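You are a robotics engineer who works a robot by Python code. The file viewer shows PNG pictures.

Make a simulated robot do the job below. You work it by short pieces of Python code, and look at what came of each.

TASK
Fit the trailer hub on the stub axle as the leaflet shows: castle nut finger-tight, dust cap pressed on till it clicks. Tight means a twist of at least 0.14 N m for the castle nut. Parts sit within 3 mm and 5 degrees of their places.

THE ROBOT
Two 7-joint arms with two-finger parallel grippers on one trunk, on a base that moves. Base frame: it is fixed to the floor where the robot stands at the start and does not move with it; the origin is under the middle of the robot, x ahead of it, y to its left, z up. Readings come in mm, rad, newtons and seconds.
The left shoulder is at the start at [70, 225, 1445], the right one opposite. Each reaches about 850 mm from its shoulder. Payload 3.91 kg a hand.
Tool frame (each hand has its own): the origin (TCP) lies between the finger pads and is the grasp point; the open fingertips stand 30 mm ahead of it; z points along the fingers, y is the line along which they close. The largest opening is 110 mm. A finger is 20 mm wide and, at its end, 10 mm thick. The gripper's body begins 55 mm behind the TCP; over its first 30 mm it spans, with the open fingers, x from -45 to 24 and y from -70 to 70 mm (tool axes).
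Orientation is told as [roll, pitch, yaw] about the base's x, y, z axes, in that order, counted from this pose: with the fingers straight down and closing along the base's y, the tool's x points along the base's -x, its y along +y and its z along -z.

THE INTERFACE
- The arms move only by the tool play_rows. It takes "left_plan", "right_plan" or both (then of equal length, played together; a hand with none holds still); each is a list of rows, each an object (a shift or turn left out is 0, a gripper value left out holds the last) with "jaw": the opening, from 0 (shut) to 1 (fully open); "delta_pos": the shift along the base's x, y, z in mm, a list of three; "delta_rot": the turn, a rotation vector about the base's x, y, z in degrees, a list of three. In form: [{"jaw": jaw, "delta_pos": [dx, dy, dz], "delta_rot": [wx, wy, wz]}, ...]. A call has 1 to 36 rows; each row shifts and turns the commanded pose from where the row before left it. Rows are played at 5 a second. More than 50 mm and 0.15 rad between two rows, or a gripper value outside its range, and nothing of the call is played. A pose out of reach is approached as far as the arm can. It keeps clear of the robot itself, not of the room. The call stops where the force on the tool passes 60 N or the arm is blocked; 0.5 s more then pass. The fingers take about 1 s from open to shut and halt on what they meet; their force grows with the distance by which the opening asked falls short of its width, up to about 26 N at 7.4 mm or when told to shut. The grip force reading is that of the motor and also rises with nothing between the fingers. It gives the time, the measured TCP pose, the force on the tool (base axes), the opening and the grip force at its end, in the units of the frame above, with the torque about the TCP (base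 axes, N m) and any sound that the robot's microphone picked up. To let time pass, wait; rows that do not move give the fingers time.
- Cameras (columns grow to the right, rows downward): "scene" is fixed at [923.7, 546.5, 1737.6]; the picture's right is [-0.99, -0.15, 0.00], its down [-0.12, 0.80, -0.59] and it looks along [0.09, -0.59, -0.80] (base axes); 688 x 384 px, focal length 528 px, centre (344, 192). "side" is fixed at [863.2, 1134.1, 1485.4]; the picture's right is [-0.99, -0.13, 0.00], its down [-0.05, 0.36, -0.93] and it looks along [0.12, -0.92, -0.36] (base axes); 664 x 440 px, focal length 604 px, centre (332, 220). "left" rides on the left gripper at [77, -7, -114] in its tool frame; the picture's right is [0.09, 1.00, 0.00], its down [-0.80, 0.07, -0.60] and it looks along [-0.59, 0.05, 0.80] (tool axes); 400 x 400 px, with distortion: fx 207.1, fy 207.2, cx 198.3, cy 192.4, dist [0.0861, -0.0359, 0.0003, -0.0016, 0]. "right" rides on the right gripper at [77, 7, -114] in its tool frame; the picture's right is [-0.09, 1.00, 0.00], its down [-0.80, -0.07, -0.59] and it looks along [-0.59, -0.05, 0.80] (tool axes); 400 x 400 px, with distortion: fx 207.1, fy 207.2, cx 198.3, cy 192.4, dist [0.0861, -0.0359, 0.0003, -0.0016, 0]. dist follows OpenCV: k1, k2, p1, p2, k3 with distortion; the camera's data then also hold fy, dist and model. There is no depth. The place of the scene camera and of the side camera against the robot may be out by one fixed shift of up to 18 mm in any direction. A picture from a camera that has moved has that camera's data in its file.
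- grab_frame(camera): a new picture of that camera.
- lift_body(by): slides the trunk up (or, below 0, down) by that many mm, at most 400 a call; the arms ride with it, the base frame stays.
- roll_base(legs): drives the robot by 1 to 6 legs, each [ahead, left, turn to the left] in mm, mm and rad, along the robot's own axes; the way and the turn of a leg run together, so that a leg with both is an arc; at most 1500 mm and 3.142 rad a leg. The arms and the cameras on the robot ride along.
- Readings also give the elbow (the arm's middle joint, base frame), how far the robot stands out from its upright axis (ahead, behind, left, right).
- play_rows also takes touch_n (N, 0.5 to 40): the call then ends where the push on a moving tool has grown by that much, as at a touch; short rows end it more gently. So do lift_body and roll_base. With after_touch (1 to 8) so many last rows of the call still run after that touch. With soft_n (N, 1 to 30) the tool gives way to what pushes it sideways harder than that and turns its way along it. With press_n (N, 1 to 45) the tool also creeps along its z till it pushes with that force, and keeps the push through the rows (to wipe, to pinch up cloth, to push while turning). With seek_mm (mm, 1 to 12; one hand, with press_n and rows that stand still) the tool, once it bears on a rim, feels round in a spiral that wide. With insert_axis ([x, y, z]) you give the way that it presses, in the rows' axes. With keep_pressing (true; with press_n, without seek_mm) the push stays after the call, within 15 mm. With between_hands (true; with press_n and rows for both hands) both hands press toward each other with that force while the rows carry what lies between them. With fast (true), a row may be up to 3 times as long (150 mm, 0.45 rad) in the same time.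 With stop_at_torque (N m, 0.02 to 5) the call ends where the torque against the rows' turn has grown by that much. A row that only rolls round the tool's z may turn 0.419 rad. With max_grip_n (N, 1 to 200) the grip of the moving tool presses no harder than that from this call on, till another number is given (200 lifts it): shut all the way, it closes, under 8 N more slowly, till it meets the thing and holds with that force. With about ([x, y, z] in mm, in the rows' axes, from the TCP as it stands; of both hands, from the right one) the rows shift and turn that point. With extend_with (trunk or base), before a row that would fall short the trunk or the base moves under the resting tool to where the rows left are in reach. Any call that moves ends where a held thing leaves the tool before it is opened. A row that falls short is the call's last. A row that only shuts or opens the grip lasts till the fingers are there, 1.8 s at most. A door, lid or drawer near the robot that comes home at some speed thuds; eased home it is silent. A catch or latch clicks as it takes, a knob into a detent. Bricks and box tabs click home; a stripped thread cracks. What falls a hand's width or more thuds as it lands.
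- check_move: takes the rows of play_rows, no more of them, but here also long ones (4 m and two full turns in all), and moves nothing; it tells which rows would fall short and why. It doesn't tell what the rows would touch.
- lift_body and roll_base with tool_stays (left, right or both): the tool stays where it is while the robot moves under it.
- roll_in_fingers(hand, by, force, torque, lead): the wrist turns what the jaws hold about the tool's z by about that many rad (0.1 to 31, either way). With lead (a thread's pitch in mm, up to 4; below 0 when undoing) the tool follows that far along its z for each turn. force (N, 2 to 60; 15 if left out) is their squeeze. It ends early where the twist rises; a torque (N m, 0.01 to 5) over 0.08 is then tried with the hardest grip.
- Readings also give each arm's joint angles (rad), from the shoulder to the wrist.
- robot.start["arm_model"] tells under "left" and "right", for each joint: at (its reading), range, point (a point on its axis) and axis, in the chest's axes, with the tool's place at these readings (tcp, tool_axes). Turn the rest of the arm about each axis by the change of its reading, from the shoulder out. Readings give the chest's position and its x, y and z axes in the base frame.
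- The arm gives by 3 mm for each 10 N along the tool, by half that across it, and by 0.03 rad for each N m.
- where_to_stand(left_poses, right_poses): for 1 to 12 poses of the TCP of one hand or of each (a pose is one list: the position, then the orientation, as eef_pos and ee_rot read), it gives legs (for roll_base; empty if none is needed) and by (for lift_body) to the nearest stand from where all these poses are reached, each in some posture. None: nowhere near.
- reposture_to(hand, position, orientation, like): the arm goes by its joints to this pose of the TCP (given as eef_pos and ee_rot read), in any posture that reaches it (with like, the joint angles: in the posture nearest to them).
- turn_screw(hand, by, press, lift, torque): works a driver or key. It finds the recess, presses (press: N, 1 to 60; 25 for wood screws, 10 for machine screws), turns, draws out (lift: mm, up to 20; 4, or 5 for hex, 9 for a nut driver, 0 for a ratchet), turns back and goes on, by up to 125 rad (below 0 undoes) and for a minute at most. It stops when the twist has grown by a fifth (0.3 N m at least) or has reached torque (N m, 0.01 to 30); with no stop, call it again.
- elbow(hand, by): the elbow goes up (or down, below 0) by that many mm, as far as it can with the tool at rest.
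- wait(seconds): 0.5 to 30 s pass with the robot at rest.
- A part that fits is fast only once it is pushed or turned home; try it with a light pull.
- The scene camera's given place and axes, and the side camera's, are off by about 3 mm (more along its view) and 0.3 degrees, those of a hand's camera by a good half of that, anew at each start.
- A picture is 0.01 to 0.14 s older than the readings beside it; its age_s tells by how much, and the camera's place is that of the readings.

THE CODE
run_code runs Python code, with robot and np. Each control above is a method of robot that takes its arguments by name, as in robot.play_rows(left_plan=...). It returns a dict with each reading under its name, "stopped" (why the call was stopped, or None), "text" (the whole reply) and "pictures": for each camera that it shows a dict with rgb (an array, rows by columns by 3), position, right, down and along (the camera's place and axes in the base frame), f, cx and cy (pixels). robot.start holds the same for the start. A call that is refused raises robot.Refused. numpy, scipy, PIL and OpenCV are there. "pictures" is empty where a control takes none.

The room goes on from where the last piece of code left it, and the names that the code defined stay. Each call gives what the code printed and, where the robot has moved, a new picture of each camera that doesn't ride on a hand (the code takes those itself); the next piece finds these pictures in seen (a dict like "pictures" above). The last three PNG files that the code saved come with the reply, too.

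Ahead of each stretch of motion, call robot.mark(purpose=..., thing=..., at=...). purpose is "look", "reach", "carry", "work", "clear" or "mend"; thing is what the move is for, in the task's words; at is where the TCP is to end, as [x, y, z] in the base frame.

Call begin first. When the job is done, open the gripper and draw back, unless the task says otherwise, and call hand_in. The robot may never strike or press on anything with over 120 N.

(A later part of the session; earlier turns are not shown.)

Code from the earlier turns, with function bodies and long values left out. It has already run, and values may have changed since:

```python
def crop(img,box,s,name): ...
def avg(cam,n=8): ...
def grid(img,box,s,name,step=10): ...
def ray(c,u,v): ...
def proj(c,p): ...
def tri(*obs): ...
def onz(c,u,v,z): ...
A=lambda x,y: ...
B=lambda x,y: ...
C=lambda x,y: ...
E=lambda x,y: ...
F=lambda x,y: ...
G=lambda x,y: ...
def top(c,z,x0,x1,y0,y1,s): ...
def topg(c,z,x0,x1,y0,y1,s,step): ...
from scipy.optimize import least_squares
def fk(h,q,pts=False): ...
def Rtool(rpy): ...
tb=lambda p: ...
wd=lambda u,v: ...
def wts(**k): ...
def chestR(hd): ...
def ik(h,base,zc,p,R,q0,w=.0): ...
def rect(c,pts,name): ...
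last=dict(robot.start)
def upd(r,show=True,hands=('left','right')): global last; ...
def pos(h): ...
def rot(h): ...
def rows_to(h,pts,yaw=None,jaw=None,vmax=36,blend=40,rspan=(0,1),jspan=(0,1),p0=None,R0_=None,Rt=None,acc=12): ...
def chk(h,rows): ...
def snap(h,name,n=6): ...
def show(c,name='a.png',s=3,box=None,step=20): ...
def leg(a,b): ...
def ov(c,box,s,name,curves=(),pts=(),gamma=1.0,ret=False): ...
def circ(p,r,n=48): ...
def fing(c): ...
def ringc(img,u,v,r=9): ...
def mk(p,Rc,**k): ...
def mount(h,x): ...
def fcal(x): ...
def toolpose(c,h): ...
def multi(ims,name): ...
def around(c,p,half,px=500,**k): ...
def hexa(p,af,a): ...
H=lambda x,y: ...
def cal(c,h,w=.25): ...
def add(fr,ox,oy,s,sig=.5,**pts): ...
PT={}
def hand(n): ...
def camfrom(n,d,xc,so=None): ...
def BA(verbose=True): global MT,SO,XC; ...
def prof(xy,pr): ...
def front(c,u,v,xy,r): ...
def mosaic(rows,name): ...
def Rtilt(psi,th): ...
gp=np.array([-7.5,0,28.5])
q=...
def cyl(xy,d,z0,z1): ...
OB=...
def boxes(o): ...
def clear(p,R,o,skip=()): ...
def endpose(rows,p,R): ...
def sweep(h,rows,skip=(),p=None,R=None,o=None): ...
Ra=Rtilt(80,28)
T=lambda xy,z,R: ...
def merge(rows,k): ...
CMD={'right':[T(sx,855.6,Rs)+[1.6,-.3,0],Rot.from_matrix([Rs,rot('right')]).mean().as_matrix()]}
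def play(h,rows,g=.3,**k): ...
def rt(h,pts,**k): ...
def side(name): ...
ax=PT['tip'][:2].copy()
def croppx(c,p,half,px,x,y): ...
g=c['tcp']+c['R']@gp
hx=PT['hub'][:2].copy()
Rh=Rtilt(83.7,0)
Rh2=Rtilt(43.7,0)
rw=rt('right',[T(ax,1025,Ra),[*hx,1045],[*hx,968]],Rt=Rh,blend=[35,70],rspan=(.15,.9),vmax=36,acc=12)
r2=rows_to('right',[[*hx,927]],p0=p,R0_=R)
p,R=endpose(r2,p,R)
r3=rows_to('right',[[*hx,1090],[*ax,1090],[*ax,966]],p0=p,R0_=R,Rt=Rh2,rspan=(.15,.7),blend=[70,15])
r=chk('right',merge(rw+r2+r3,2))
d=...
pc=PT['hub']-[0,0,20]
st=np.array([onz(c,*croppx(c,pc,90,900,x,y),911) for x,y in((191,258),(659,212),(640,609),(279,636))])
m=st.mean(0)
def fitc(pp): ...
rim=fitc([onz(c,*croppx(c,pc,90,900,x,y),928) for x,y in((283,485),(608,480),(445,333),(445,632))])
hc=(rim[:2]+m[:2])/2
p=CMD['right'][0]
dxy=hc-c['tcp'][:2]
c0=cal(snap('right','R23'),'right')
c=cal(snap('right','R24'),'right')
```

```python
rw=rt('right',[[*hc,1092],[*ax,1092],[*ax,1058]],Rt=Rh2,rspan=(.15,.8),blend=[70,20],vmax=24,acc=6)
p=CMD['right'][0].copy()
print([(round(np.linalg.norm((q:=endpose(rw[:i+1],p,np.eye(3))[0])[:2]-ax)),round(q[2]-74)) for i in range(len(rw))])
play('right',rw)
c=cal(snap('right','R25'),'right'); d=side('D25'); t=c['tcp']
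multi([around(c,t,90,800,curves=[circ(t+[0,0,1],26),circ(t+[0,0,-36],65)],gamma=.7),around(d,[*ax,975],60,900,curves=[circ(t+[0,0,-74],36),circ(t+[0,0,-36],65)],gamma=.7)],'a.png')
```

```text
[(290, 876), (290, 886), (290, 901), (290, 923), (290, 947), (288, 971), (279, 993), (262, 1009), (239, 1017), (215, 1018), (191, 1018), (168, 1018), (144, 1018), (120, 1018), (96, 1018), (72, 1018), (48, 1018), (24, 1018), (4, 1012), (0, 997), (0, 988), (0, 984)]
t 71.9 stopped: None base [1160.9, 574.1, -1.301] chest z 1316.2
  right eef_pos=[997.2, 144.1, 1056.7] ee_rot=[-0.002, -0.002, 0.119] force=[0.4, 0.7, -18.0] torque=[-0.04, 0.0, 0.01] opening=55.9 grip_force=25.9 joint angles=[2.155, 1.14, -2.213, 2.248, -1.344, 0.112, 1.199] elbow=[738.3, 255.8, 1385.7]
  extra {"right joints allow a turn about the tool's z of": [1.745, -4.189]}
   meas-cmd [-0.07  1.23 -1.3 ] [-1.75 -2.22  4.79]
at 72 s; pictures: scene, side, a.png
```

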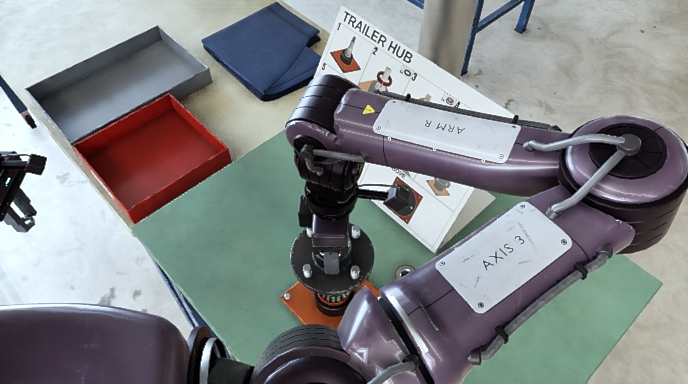

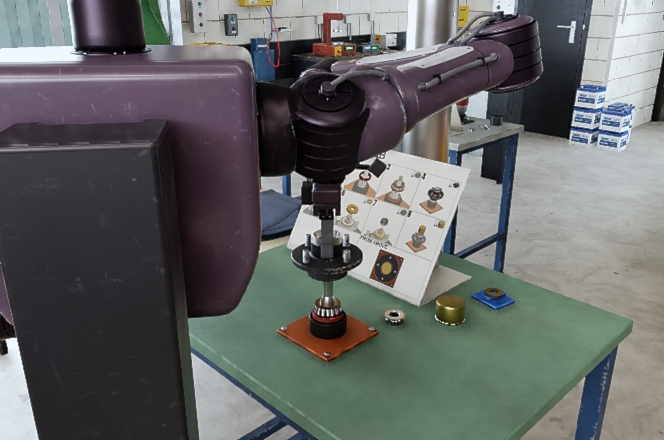

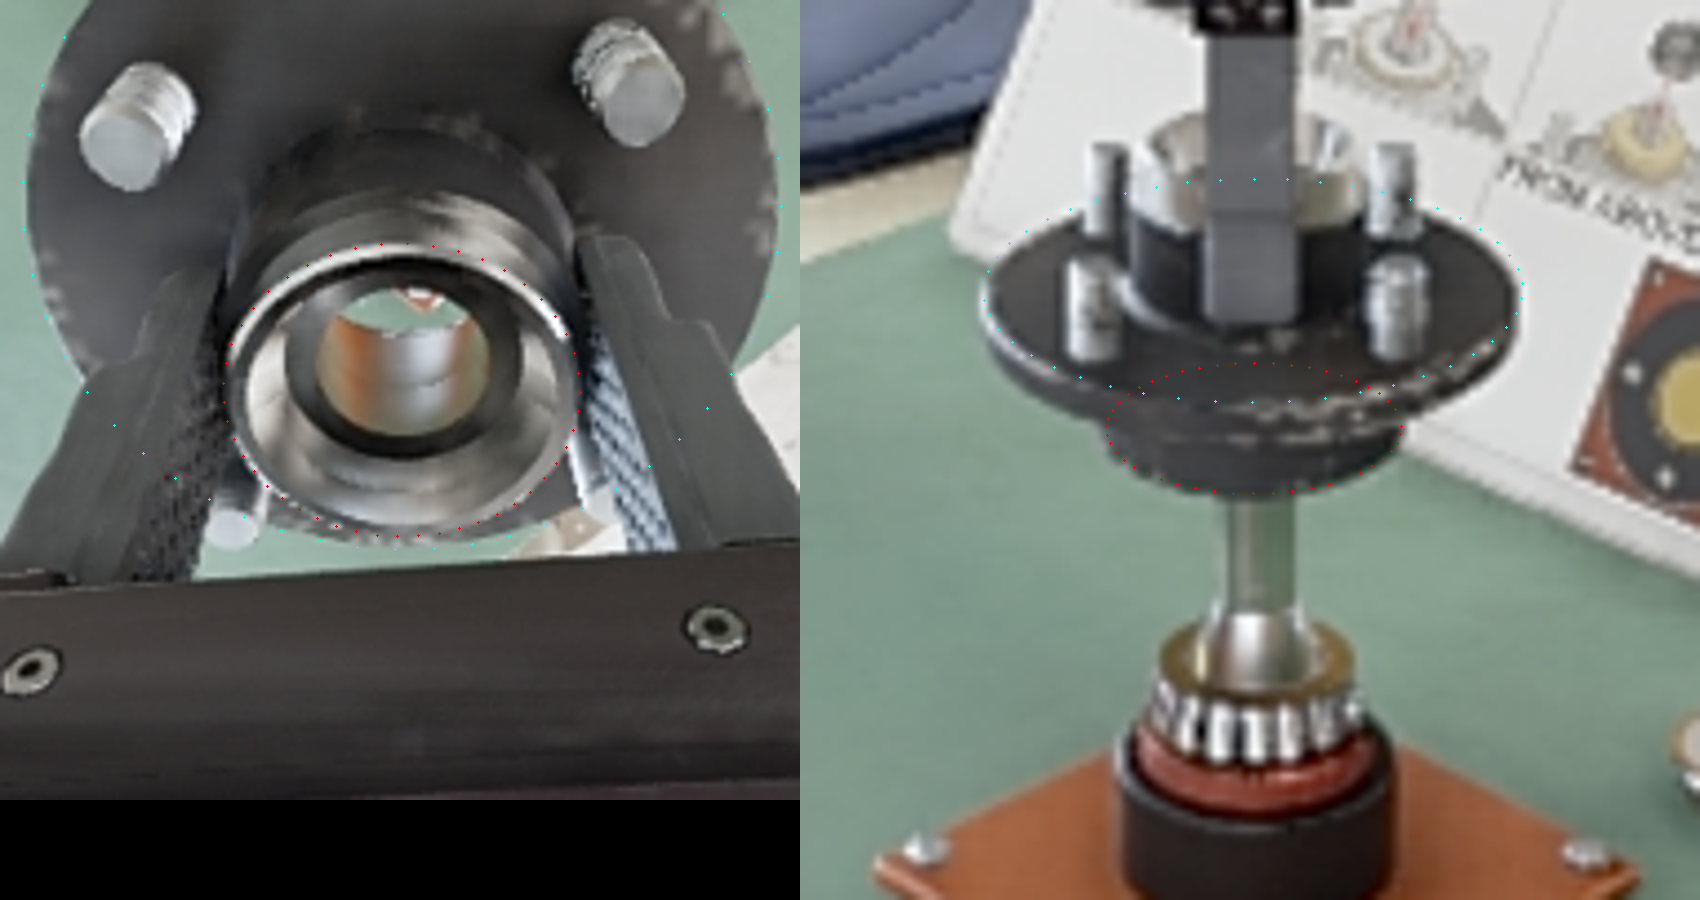

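```python
p=CMD['right'][0]
play('right',rt('right',[p+[-.4,-.7,-64]],vmax=14,acc=5))
c=cal(snap('right','R26'),'right'); d=side('D26'); t=c['tcp']
multi([around(c,t,50,900,curves=[circ(t+[0,0,1],26),circ([*t[:2],991.4],6.5)],gamma=.7),around(d,[*ax,935],45,900,curves=[circ(t+[0,0,-74],36),circ(t+[0,0,-36],65),circ([*ax,890.5],35)],gamma=.7)],'a.png'); print(t)
```

```text
t 74.0 stopped: None base [1160.9, 574.1, -1.301] chest z 1315.8
  right eef_pos=[996.2, 142.9, 993.0] ee_rot=[-0.002, 0.0, 0.119] force=[0.5, 0.2, -17.2] torque=[0.01, 0.01, -0.01] opening=55.9 grip_force=26.5 joint angles=[1.963, 1.115, -2.244, 2.182, -1.211, -0.045, 1.154] elbow=[745.7, 240.2, 1363.4]
  extra {"right joints allow a turn about the tool's z of": [1.745, -4.189]}
   meas-cmd [-0.65  0.36 -0.61] [-1.46  0.43  3.35]
[996.06 142.8  992.82]
at 74 s; pictures: scene, side, a.png
```

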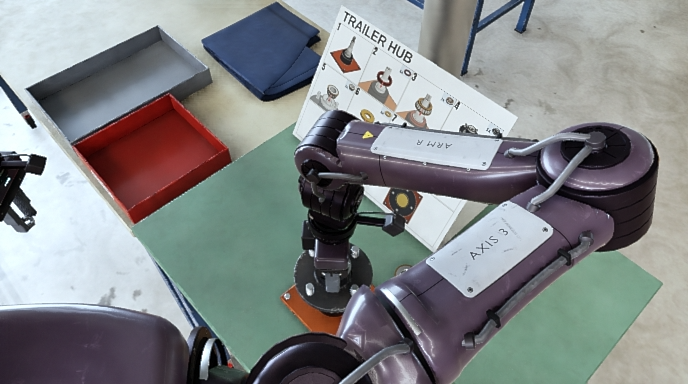

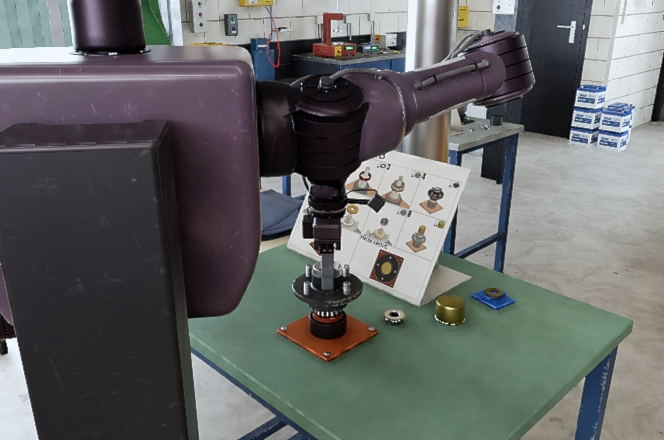

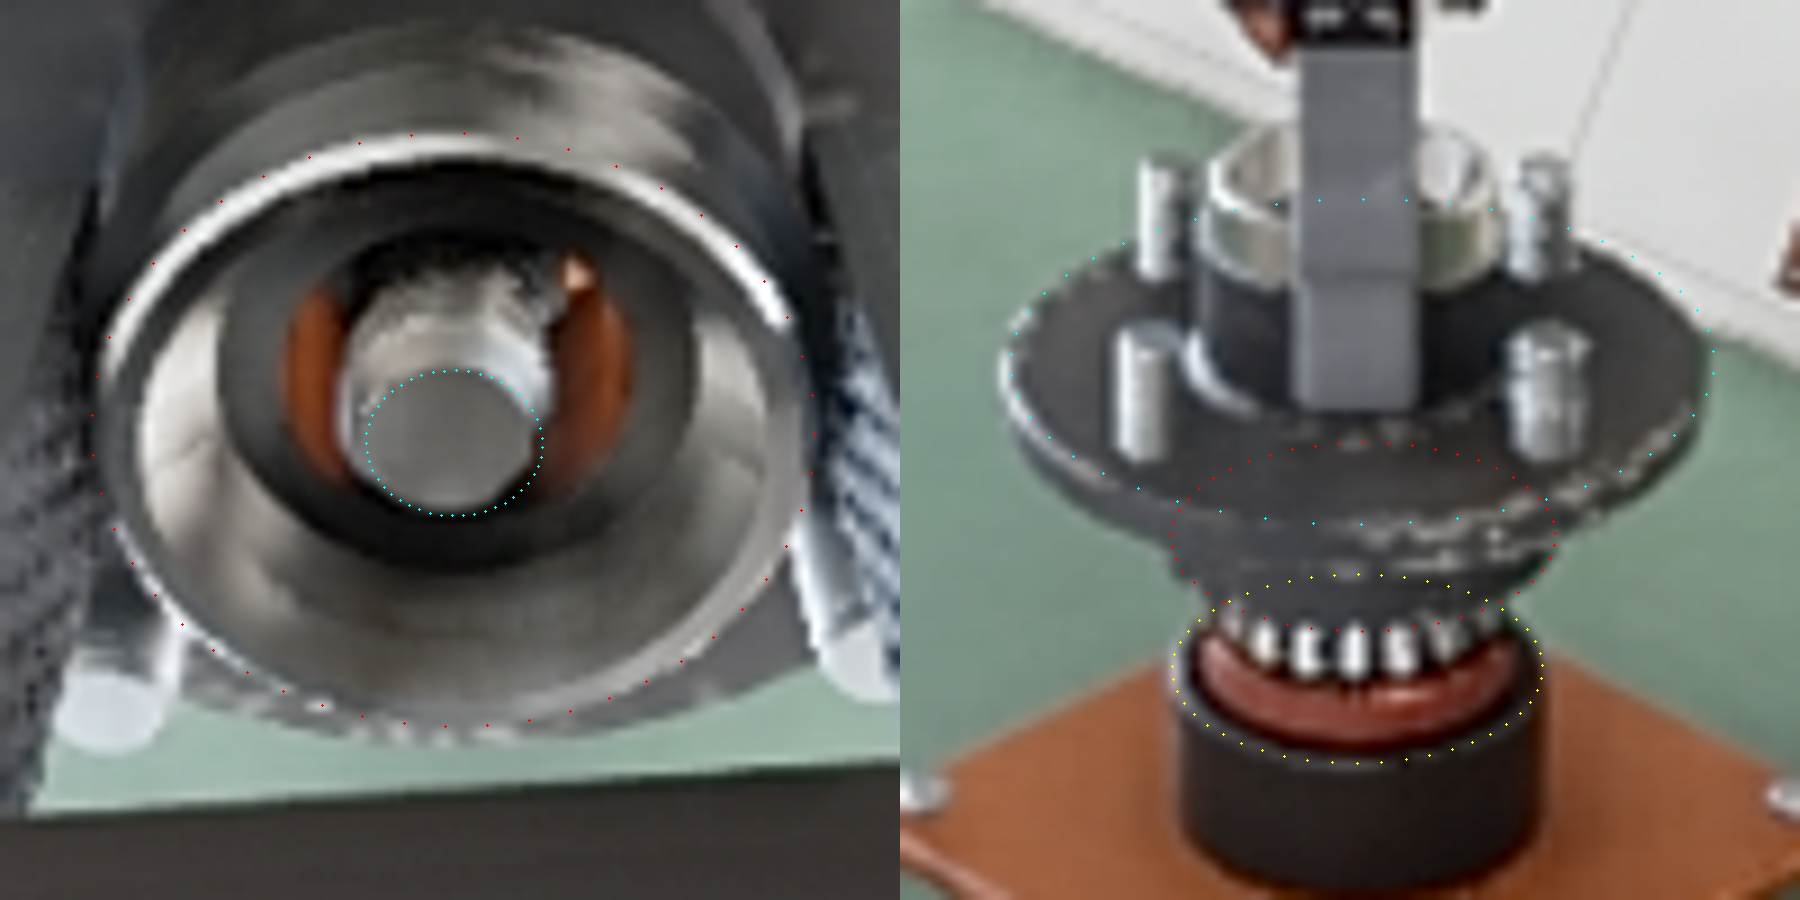

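```python
p=CMD['right'][0]
play('right',rt('right',[p+[.1,-.5,-4],p+[.1,-.5,-34]],vmax=3.5,acc=3,blend=2),touch_n=20)
c=cal(snap('right','R27'),'right'); d=side('D27'); t=c['tcp']
multi([around(c,t,50,900,curves=[circ(t+[0,0,1],26),circ([*t[:2],991.4],6.5)],gamma=.7),around(d,[*ax,935],45,900,curves=[circ(t+[0,0,-74],36),circ(t+[0,0,-36],65),circ([*ax,890.5],35)],gamma=.7)],'a.png'); print(t)
```

```text
t 76.8 stopped: stopped in row 11 (right hand): the force on the tool changed by as much as was asked; the commanded pose now lies on the row's line, as far along as the tool got base [1160.9, 574.1, -1.301] chest z 1317.0
  right eef_pos=[996.4, 142.4, 967.9] ee_rot=[-0.002, 0.0, 0.119] force=[0.5, -0.6, -15.8] torque=[0.02, 0.0, 0.0] opening=55.9 grip_force=26.3 joint angles=[1.815, 1.114, -2.173, 2.131, -1.187, -0.113, 1.119] elbow=[748.7, 237.1, 1347.2]
  extra {"right joints allow a turn about the tool's z of": [1.92, -4.189], 'stopped in row 11 (right hand)': "the force on the tool changed by as much as was asked; the commanded pose now lies on the row's line, as far along as the tool got"}
[996.81 142.17 967.79]
at 77 s; pictures: scene, side, a.png
```

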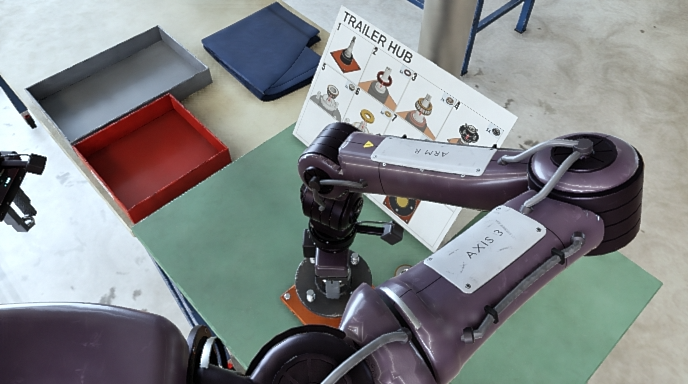

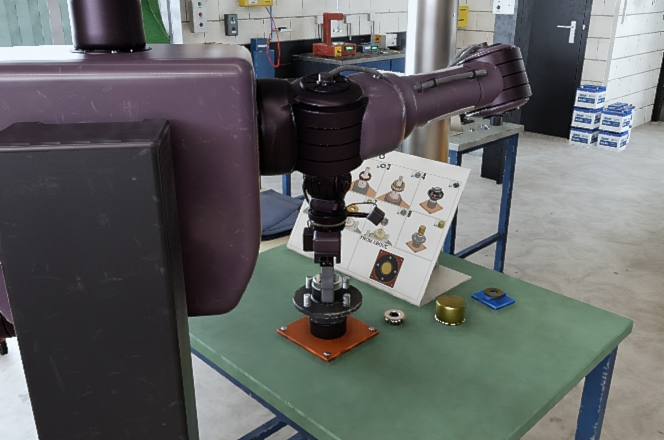

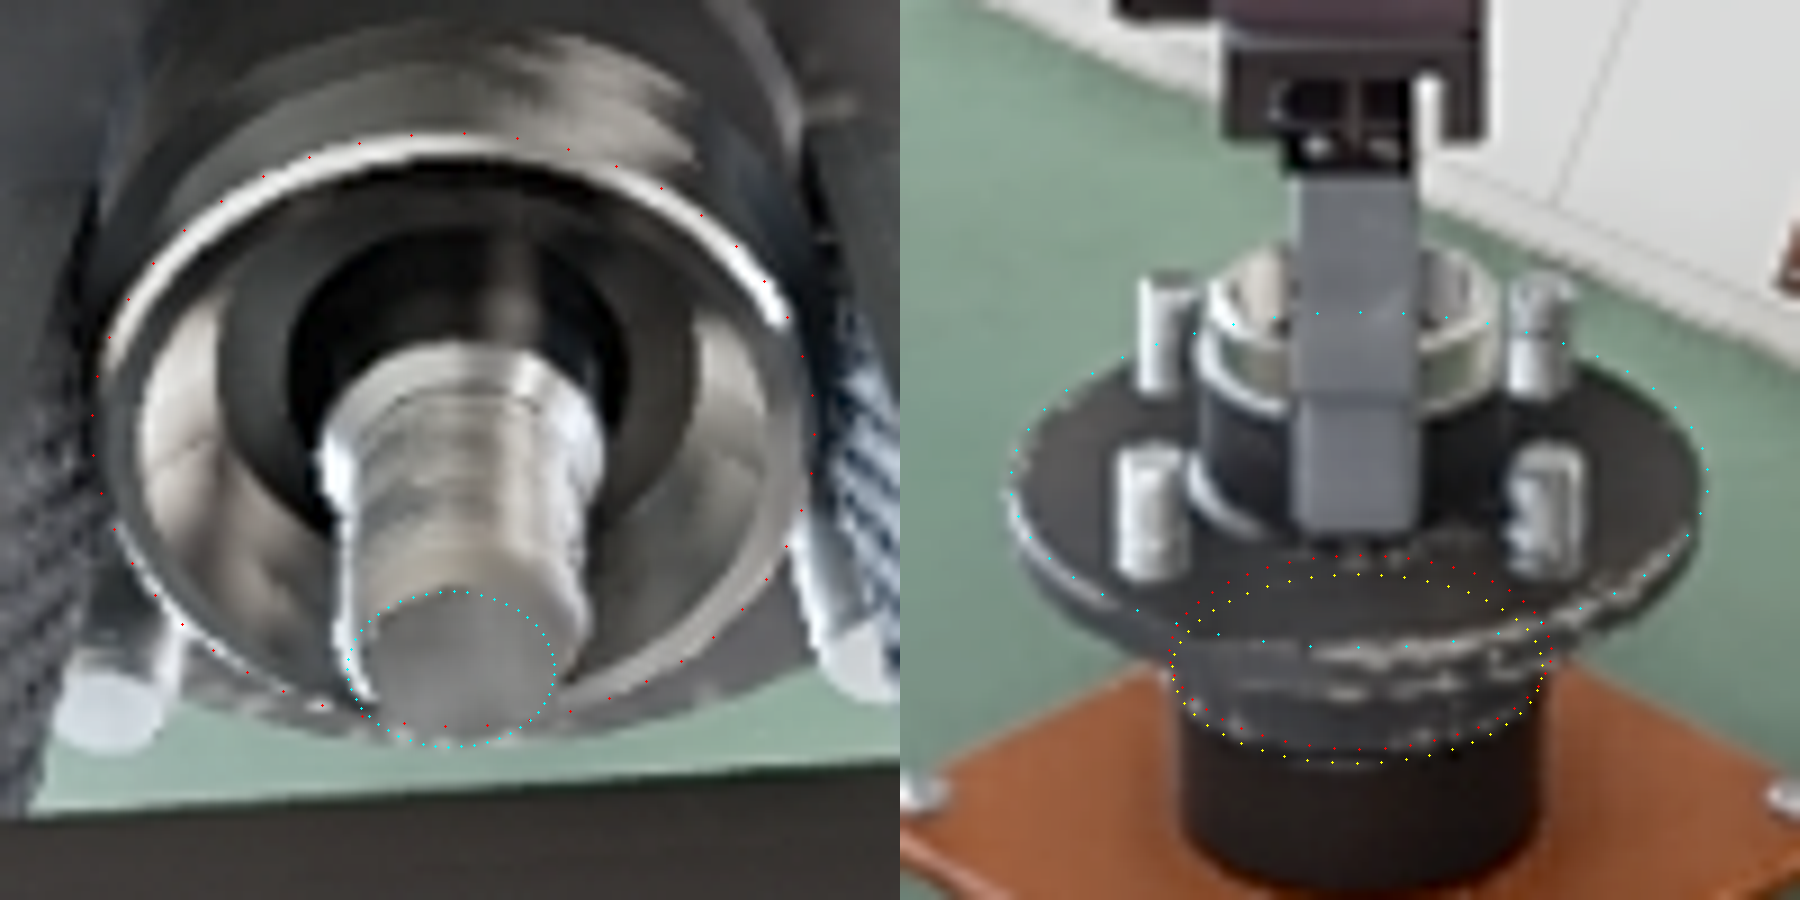

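```python
play('right',[dict(delta_pos=[0,0,-3]),dict(delta_pos=[0,0,-2.5]),dict(),dict()])
c=cal(snap('right','R28'),'right'); d=side('D28'); t=c['tcp']
multi([around(c,t,50,900,curves=[circ(t+[0,0,1],26),circ([*t[:2],991.4],6.5)],gamma=.7),around(d,[*ax,935],45,900,curves=[circ(t+[0,0,-74],36),circ(t+[0,0,-36],65),circ([*ax,890.5],35)],gamma=.7)],'a.png'); print(t)
```

```text
t 77.7 stopped: None base [1160.8, 574.1, -1.301] chest z 1318.5
  right eef_pos=[996.5, 142.6, 967.8] ee_rot=[-0.002, -0.002, 0.119] force=[-2.3, -0.1, 0.9] torque=[0.19, -0.01, 0.01] opening=55.9 grip_force=26.2 joint angles=[1.81, 1.112, -2.171, 2.126, -1.183, -0.112, 1.114] elbow=[748.7, 237.1, 1347.2]
  extra {'left_mean force': [-0.24, -0.15, -0.28], 'right_mean force': [-2.88, -1.26, 0.32], "right joints allow a turn about the tool's z of": [1.92, -4.189]}
   meas-cmd [0.1 0.2 5.4] [ 0.24 -1.99 -0.  ]
[996.89 142.36 967.7 ]
at 78 s; pictures: scene, side, a.png
```

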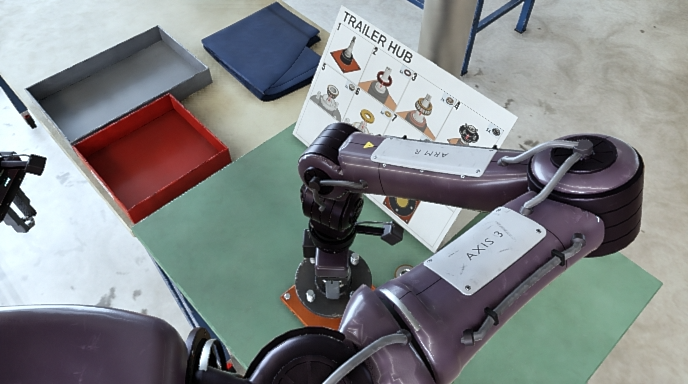

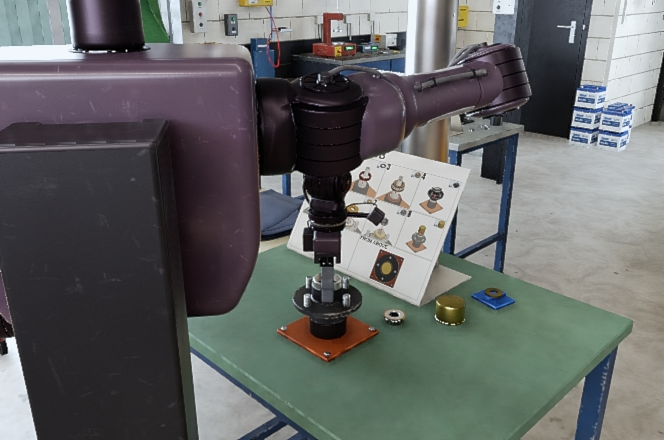

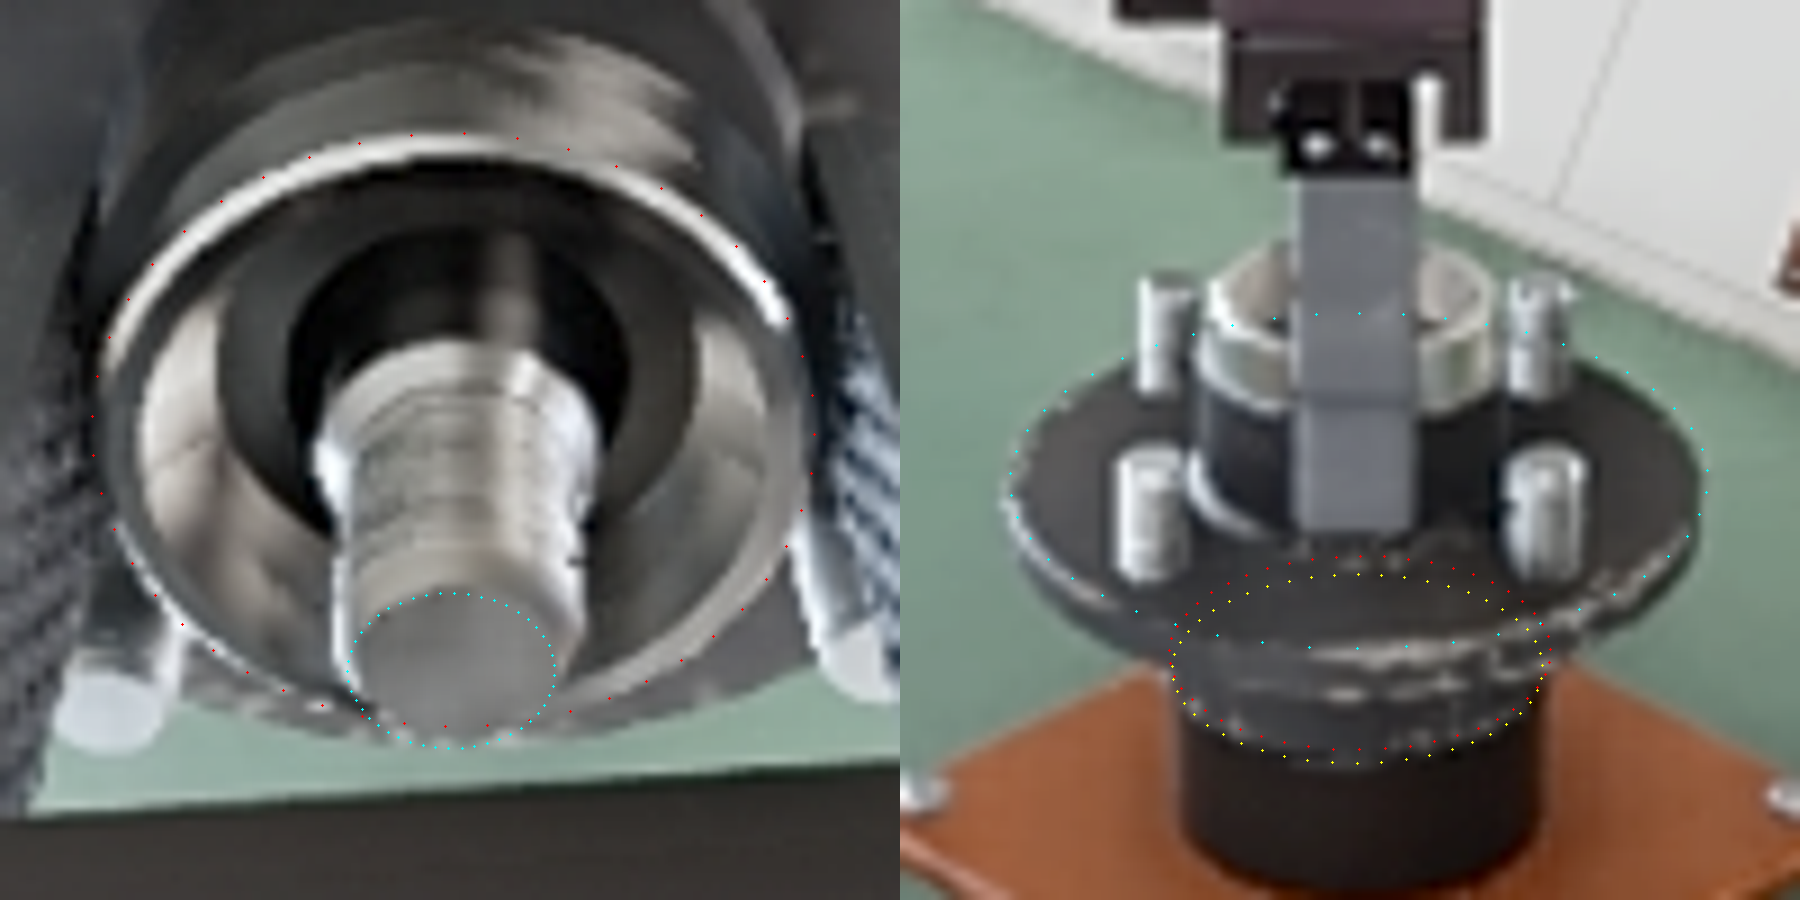

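```python
OB.pop('inner'); OB['hub']=np.concatenate([cyl(ax,130,921,932),cyl(ax,112,940,952),cyl(ax,56,932,969)])
ox=PT['outer'][:2].copy()
robot.mark(purpose='clear',thing='hub',at=[*ax,1040])
CMD['right']=[pos('right'),rot('right')]
play('right',[dict(jaw=70/110)],g=.7)
rw=rt('right',[[*ax,1048],[*ox,1048],[*ox,912]],Rt=Rh2,blend=[35,55],jaw=60,jspan=(.4,1),vmax=34,acc=11)
sweep('right',rw+[dict(delta_pos=[0,0,-21])])
robot.mark(purpose='reach',thing='outer bearing',at=[*ox,892])
play('right',rw)
c=cal(snap('right','R29'),'right'); d=side('D29')
multi([around(c,PT['outer'],50,900,curves=prof(ox,[(866.3,43),(866.3,21)]),gamma=.7),around(d,[*ax,935],45,900,curves=prof(ax,[(968.5,52),(931.5,130)]),gamma=.7)],'a.png'); show(c,'b.png',3,(0,0,400,250))
```

```text
t 79.6 stopped: None base [1160.9, 574.1, -1.301] chest z 1317.9
  right eef_pos=[997.4, 141.6, 968.8] ee_rot=[-0.001, -0.002, 0.119] force=[-0.1, 0.0, 1.0] torque=[0.0, 0.02, 0.01] opening=69.7 grip_force=0.0 joint angles=[1.808, 1.115, -2.166, 2.128, -1.189, -0.112, 1.112] elbow=[749.0, 232.6, 1342.2]
  extra {'left_mean force': [-0.06, 0.04, -0.25], 'right_mean force': [-0.3, -0.35, -4.79], "right joints allow a turn about the tool's z of": [1.92, -4.189]}
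   meas-cmd [ 0.9 -1.   1. ] [0.99 0.12 0.  ]
{'axle': (21, 'fing+', 0), 'hub': (6, 'fing+', 1), 'outer': (7, 'fing+', 13), 'leaflet': (44, 'fing-', 13)}
t 82.5 stopped: None base [1160.9, 574.1, -1.301] chest z 1318.3
  right eef_pos=[873.3, 79.9, 904.8] ee_rot=[0.001, -0.001, 0.113] force=[0.2, -0.4, 0.4] torque=[-0.03, -0.01, 0.02] opening=60.4 grip_force=0.1 joint angles=[1.62, 1.293, -2.135, 1.758, -1.056, -0.082, 0.597] elbow=[712.9, 277.6, 1311.5]
  extra {"right joints allow a turn about the tool's z of": [2.443, -3.665]}
   meas-cmd [-0.09 -0.57 -7.2 ] [ 1.11 -0.88 -1.21]
at 83 s; pictures: scene, side, a.png, b.png
```

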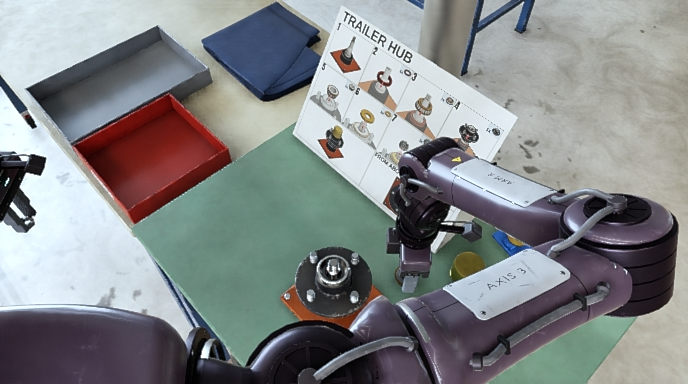

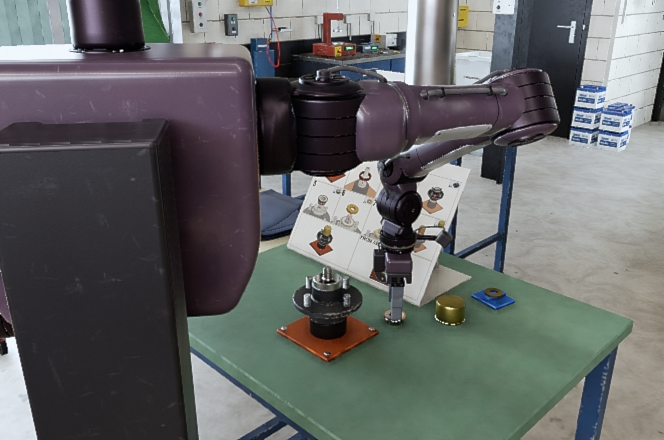

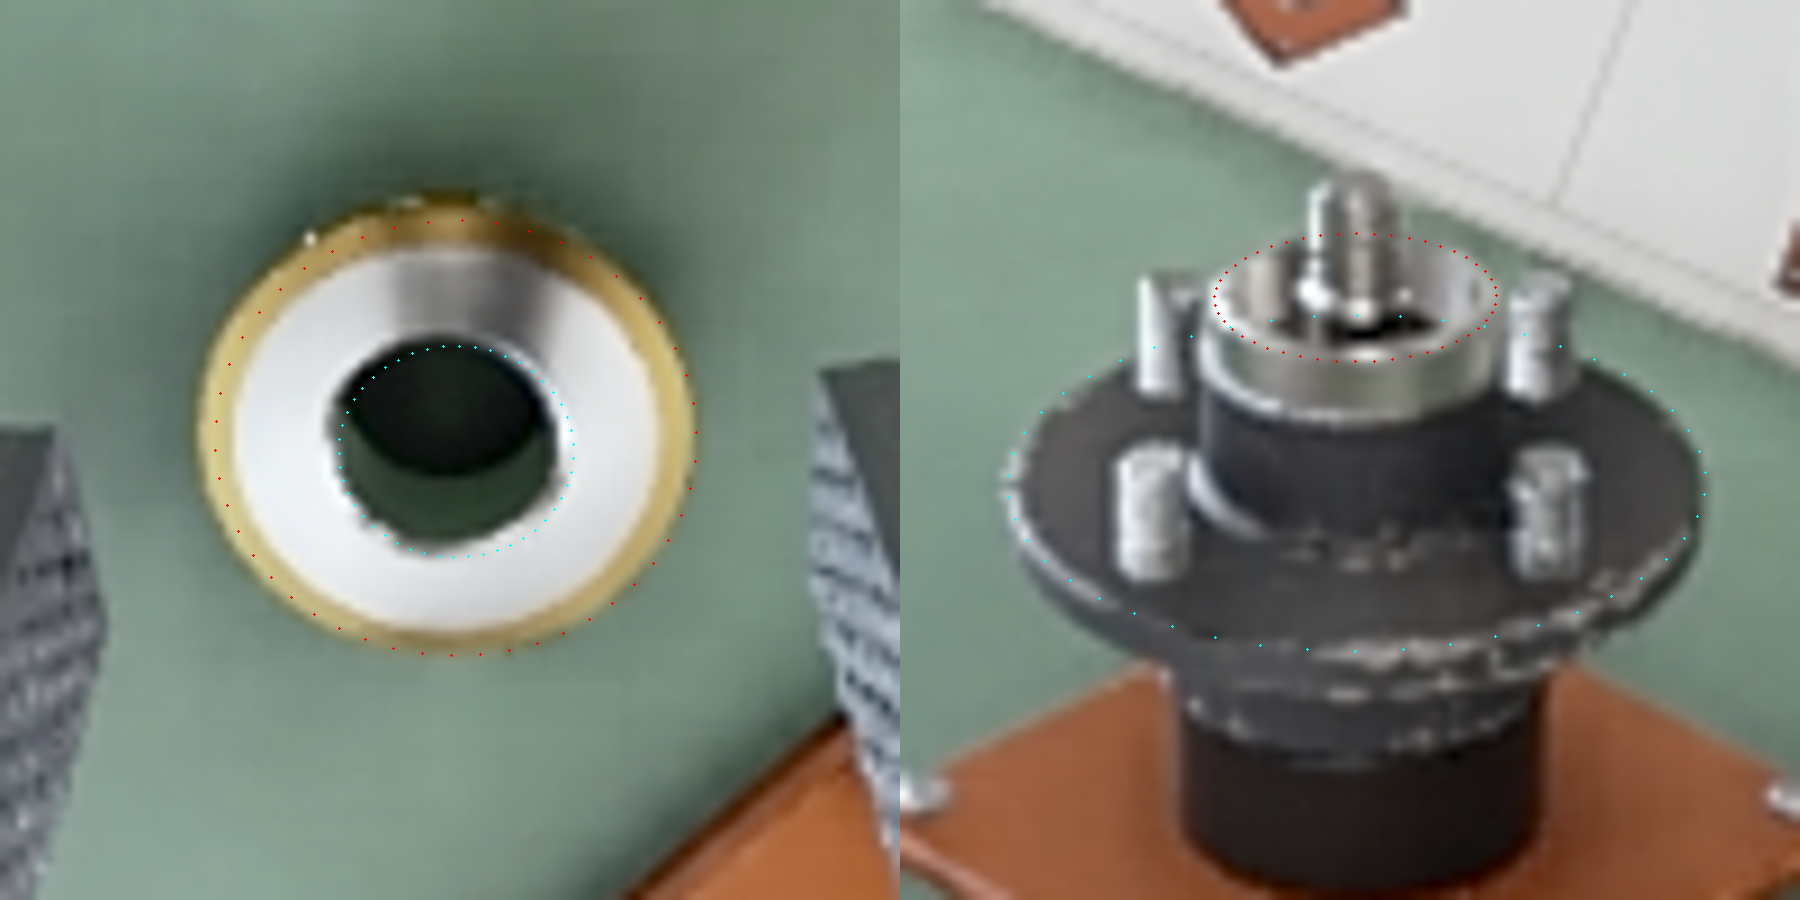

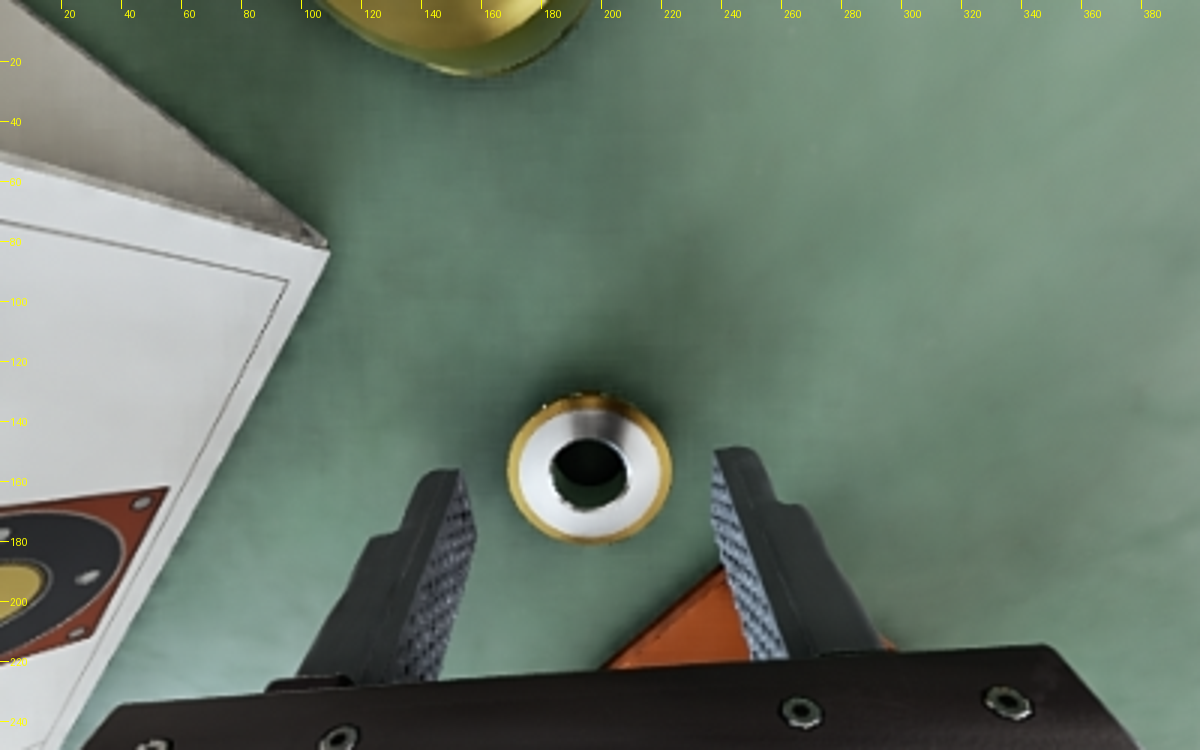

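```python
CMD['right']=[pos('right'),CMD['right'][1]]
f=fitc([onz(c,*croppx(c,PT['outer'],50,900,x,y),866.3) for x,y in((233,437),(657,432),(445,244),(447,631))]); print(f,c['tcp'])
p=CMD['right'][0]; dxy=f[:2]-c['tcp'][:2]
play('right',rt('right',[p+[*dxy,891-c['tcp'][2]]],vmax=7,acc=5))
play('right',[dict(jaw=0)])
c0=cal(snap('right','R30'),'right'); print(c0['tcp'])
if 38<last['right_opening']<47:
    robot.mark(purpose='carry',thing='outer bearing',at=[*ax,999])
    rw=rt('right',[[*f[:2],1064],[*ax,1064],[*ax,1038]],Rt=Rh2,blend=[50,18],vmax=28,acc=9)
    play('right',rw)
    c=cal(snap('right','R31'),'right'); d=side('D31'); dz=866.3-c0['tcp'][2]; t=c['tcp']; print(t)
    mosaic([[around(k,k['tcp']+[0,0,dz],45,700,curves=[circ(k['tcp']+[0,0,dz],19),circ([*k['tcp'][:2],991.4],6.5)][:1+(k is c)],gamma=.7) for k in(c0,c)]+[around(d,[*ax,995],28,700,curves=[circ(t+[0,0,dz],22),circ(t+[0,0,dz-14],18)],gamma=.7)]],'a.png')
```

```text
[872.96  79.47  19.  ] [873.    79.64 904.85]
t 83.6 stopped: None base [1160.9, 574.1, -1.301] chest z 1318.3
  right eef_pos=[872.4, 82.3, 891.6] ee_rot=[0.001, 0.001, 0.113] force=[-0.1, 0.1, -0.6] torque=[-0.01, 0.02, -0.02] opening=60.4 grip_force=0.1 joint angles=[1.585, 1.281, -2.142, 1.742, -1.016, -0.091, 0.593] elbow=[716.0, 271.8, 1309.8]
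  extra {"right joints allow a turn about the tool's z of": [2.443, -3.665]}
   meas-cmd [-0.87  2.57  0.65] [ 0.55  1.37 -0.85]
t 84.8 stopped: None base [1160.9, 574.1, -1.301] chest z 1318.3
  right eef_pos=[872.4, 81.8, 891.6] ee_rot=[0.004, -0.002, 0.113] force=[-0.4, 0.0, -0.2] torque=[0.02, 0.01, 0.01] opening=42.6 grip_force=25.8 joint angles=[1.585, 1.278, -2.14, 1.737, -1.018, -0.082, 0.592] elbow=[715.5, 271.2, 1310.0]
  extra {'left_mean force': [-0.01, 0.01, -0.49], 'right_mean force': [-0.18, 0.08, 0.11], "right joints allow a turn about the tool's z of": [2.443, -3.665]}
   meas-cmd [-0.61  1.3   0.46] [ 3.7  -1.68 -0.59]
[872.42  81.61 891.97]
t 88.2 stopped: None base [1160.9, 574.1, -1.301] chest z 1317.9
  right eef_pos=[997.4, 145.4, 1037.7] ee_rot=[-0.002, 0.005, 0.111] force=[0.0, -0.5, -0.7] torque=[0.0, -0.04, -0.03] opening=42.6 grip_force=26.0 joint angles=[2.07, 1.134, -2.199, 2.222, -1.316, 0.056, 1.19] elbow=[739.6, 249.1, 1374.9]
  extra {"right joints allow a turn about the tool's z of": [1.745, -4.189]}
   meas-cmd [ 0.13  2.53 -0.3 ] [-2.55  4.74 -3.2 ]
[ 997.34  144.95 1037.73]
at 88 s; pictures: scene, side
```

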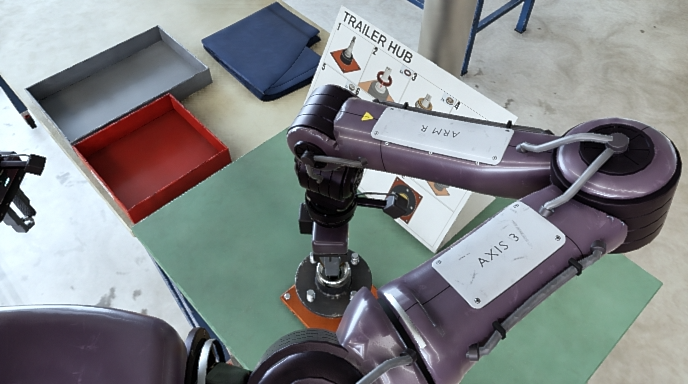

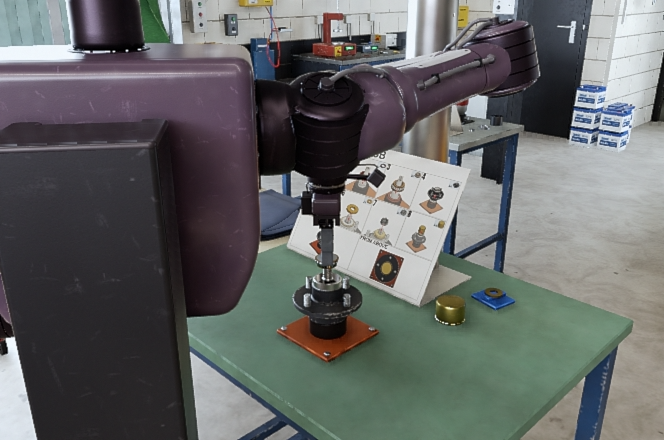

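```python
mosaic([[around(k,k['tcp']+[0,0,dz-8],48,800,curves=[circ(k['tcp']+[0,0,dz],19),circ([*k['tcp'][:2],991.4],6.5),circ([*k['tcp'][:2],968.5],26)][:1+2*(k is c)],gamma=.7) for k in(c0,c)]],'a.png')
around(d,[*ax,995],28,700,curves=[circ(t+[0,0,dz],22),circ(t+[0,0,dz-14],18)],gamma=.7).save('b.png')
```

```text
at 88 s; pictures: a.png, b.png
```

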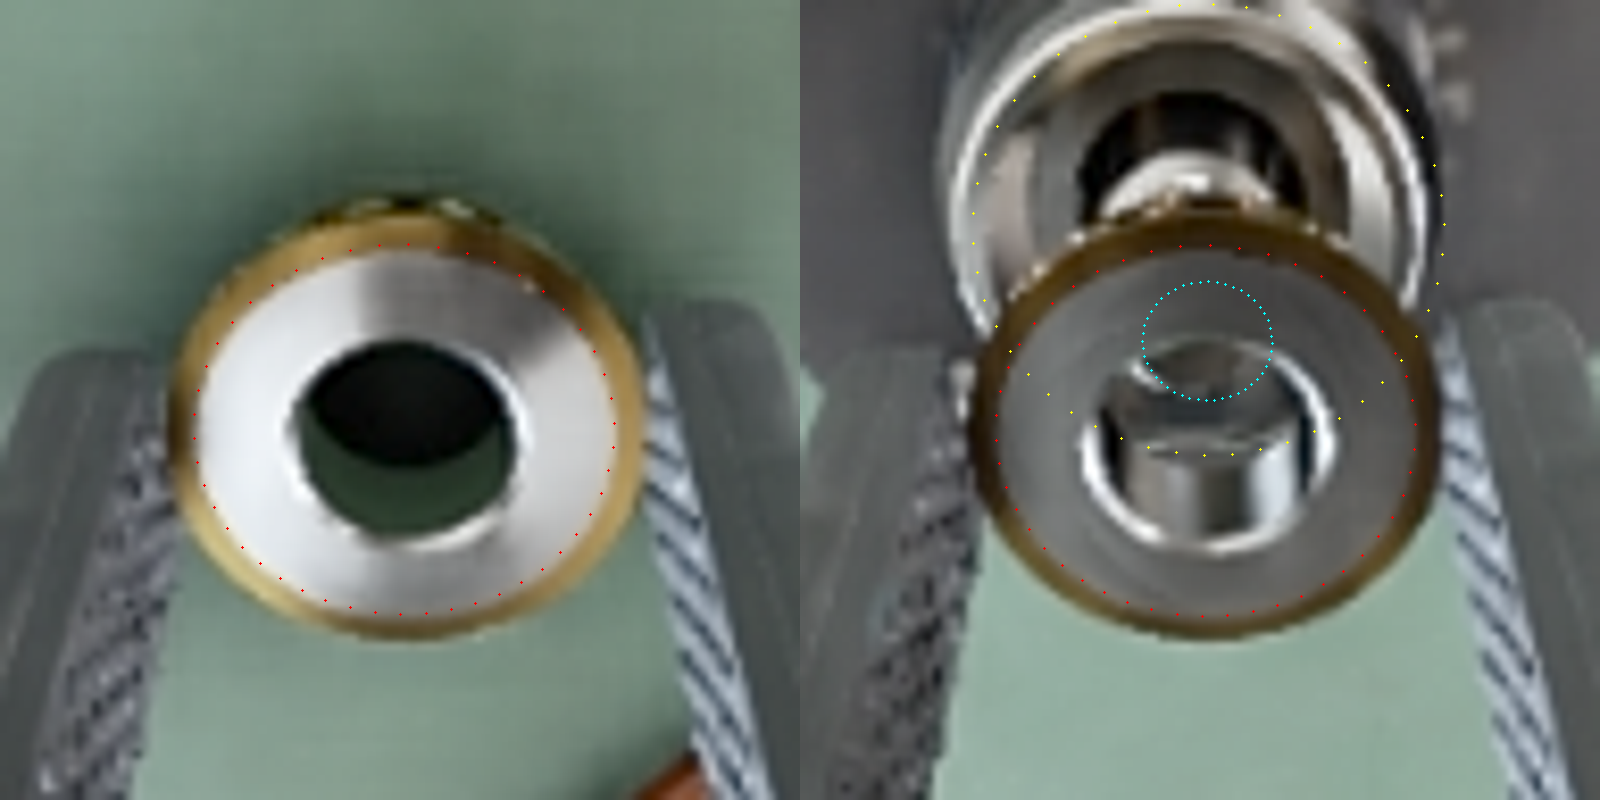

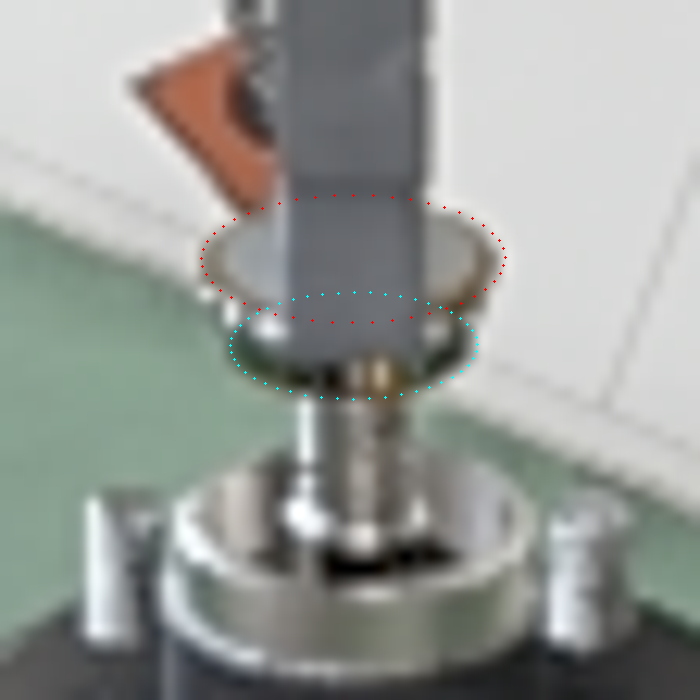

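```python
p=CMD['right'][0]
play('right',rt('right',[p+[-.25,-2.25,-3],p+[-.25,-2.25,-39.5]],vmax=4,acc=4,blend=2),touch_n=7)
c=cal(snap('right','R32'),'right'); d=side('D32'); t=c['tcp']; print(t,t[2]+dz)
multi([around(c,t+[0,0,dz],48,800,curves=[circ(t+[0,0,dz],19),circ([*t[:2],991.4],6.5),circ([*t[:2],968.5],26)],gamma=.7),around(d,[*ax,975],28,800,curves=[circ(t+[0,0,dz],22),circ([*ax,968.5],26)],gamma=.7)],'a.png')
```

```text
t 90.8 stopped: None base [1160.8, 574.1, -1.301] chest z 1317.8
  right eef_pos=[997.0, 142.1, 999.3] ee_rot=[0.004, 0.004, 0.112] force=[-1.1, 2.3, -0.9] torque=[0.07, 0.05, 0.05] opening=42.6 grip_force=25.8 joint angles=[1.997, 1.098, -2.267, 2.171, -1.213, -0.017, 1.164] elbow=[747.7, 238.4, 1366.3]
  extra {"right joints allow a turn about the tool's z of": [1.745, -4.189]}
   meas-cmd [-0.06  0.72  0.89] [ 4.29  3.   -1.26]
[997.01 142.   999.19] 973.524094025181
at 91 s; pictures: scene, side, a.png
```

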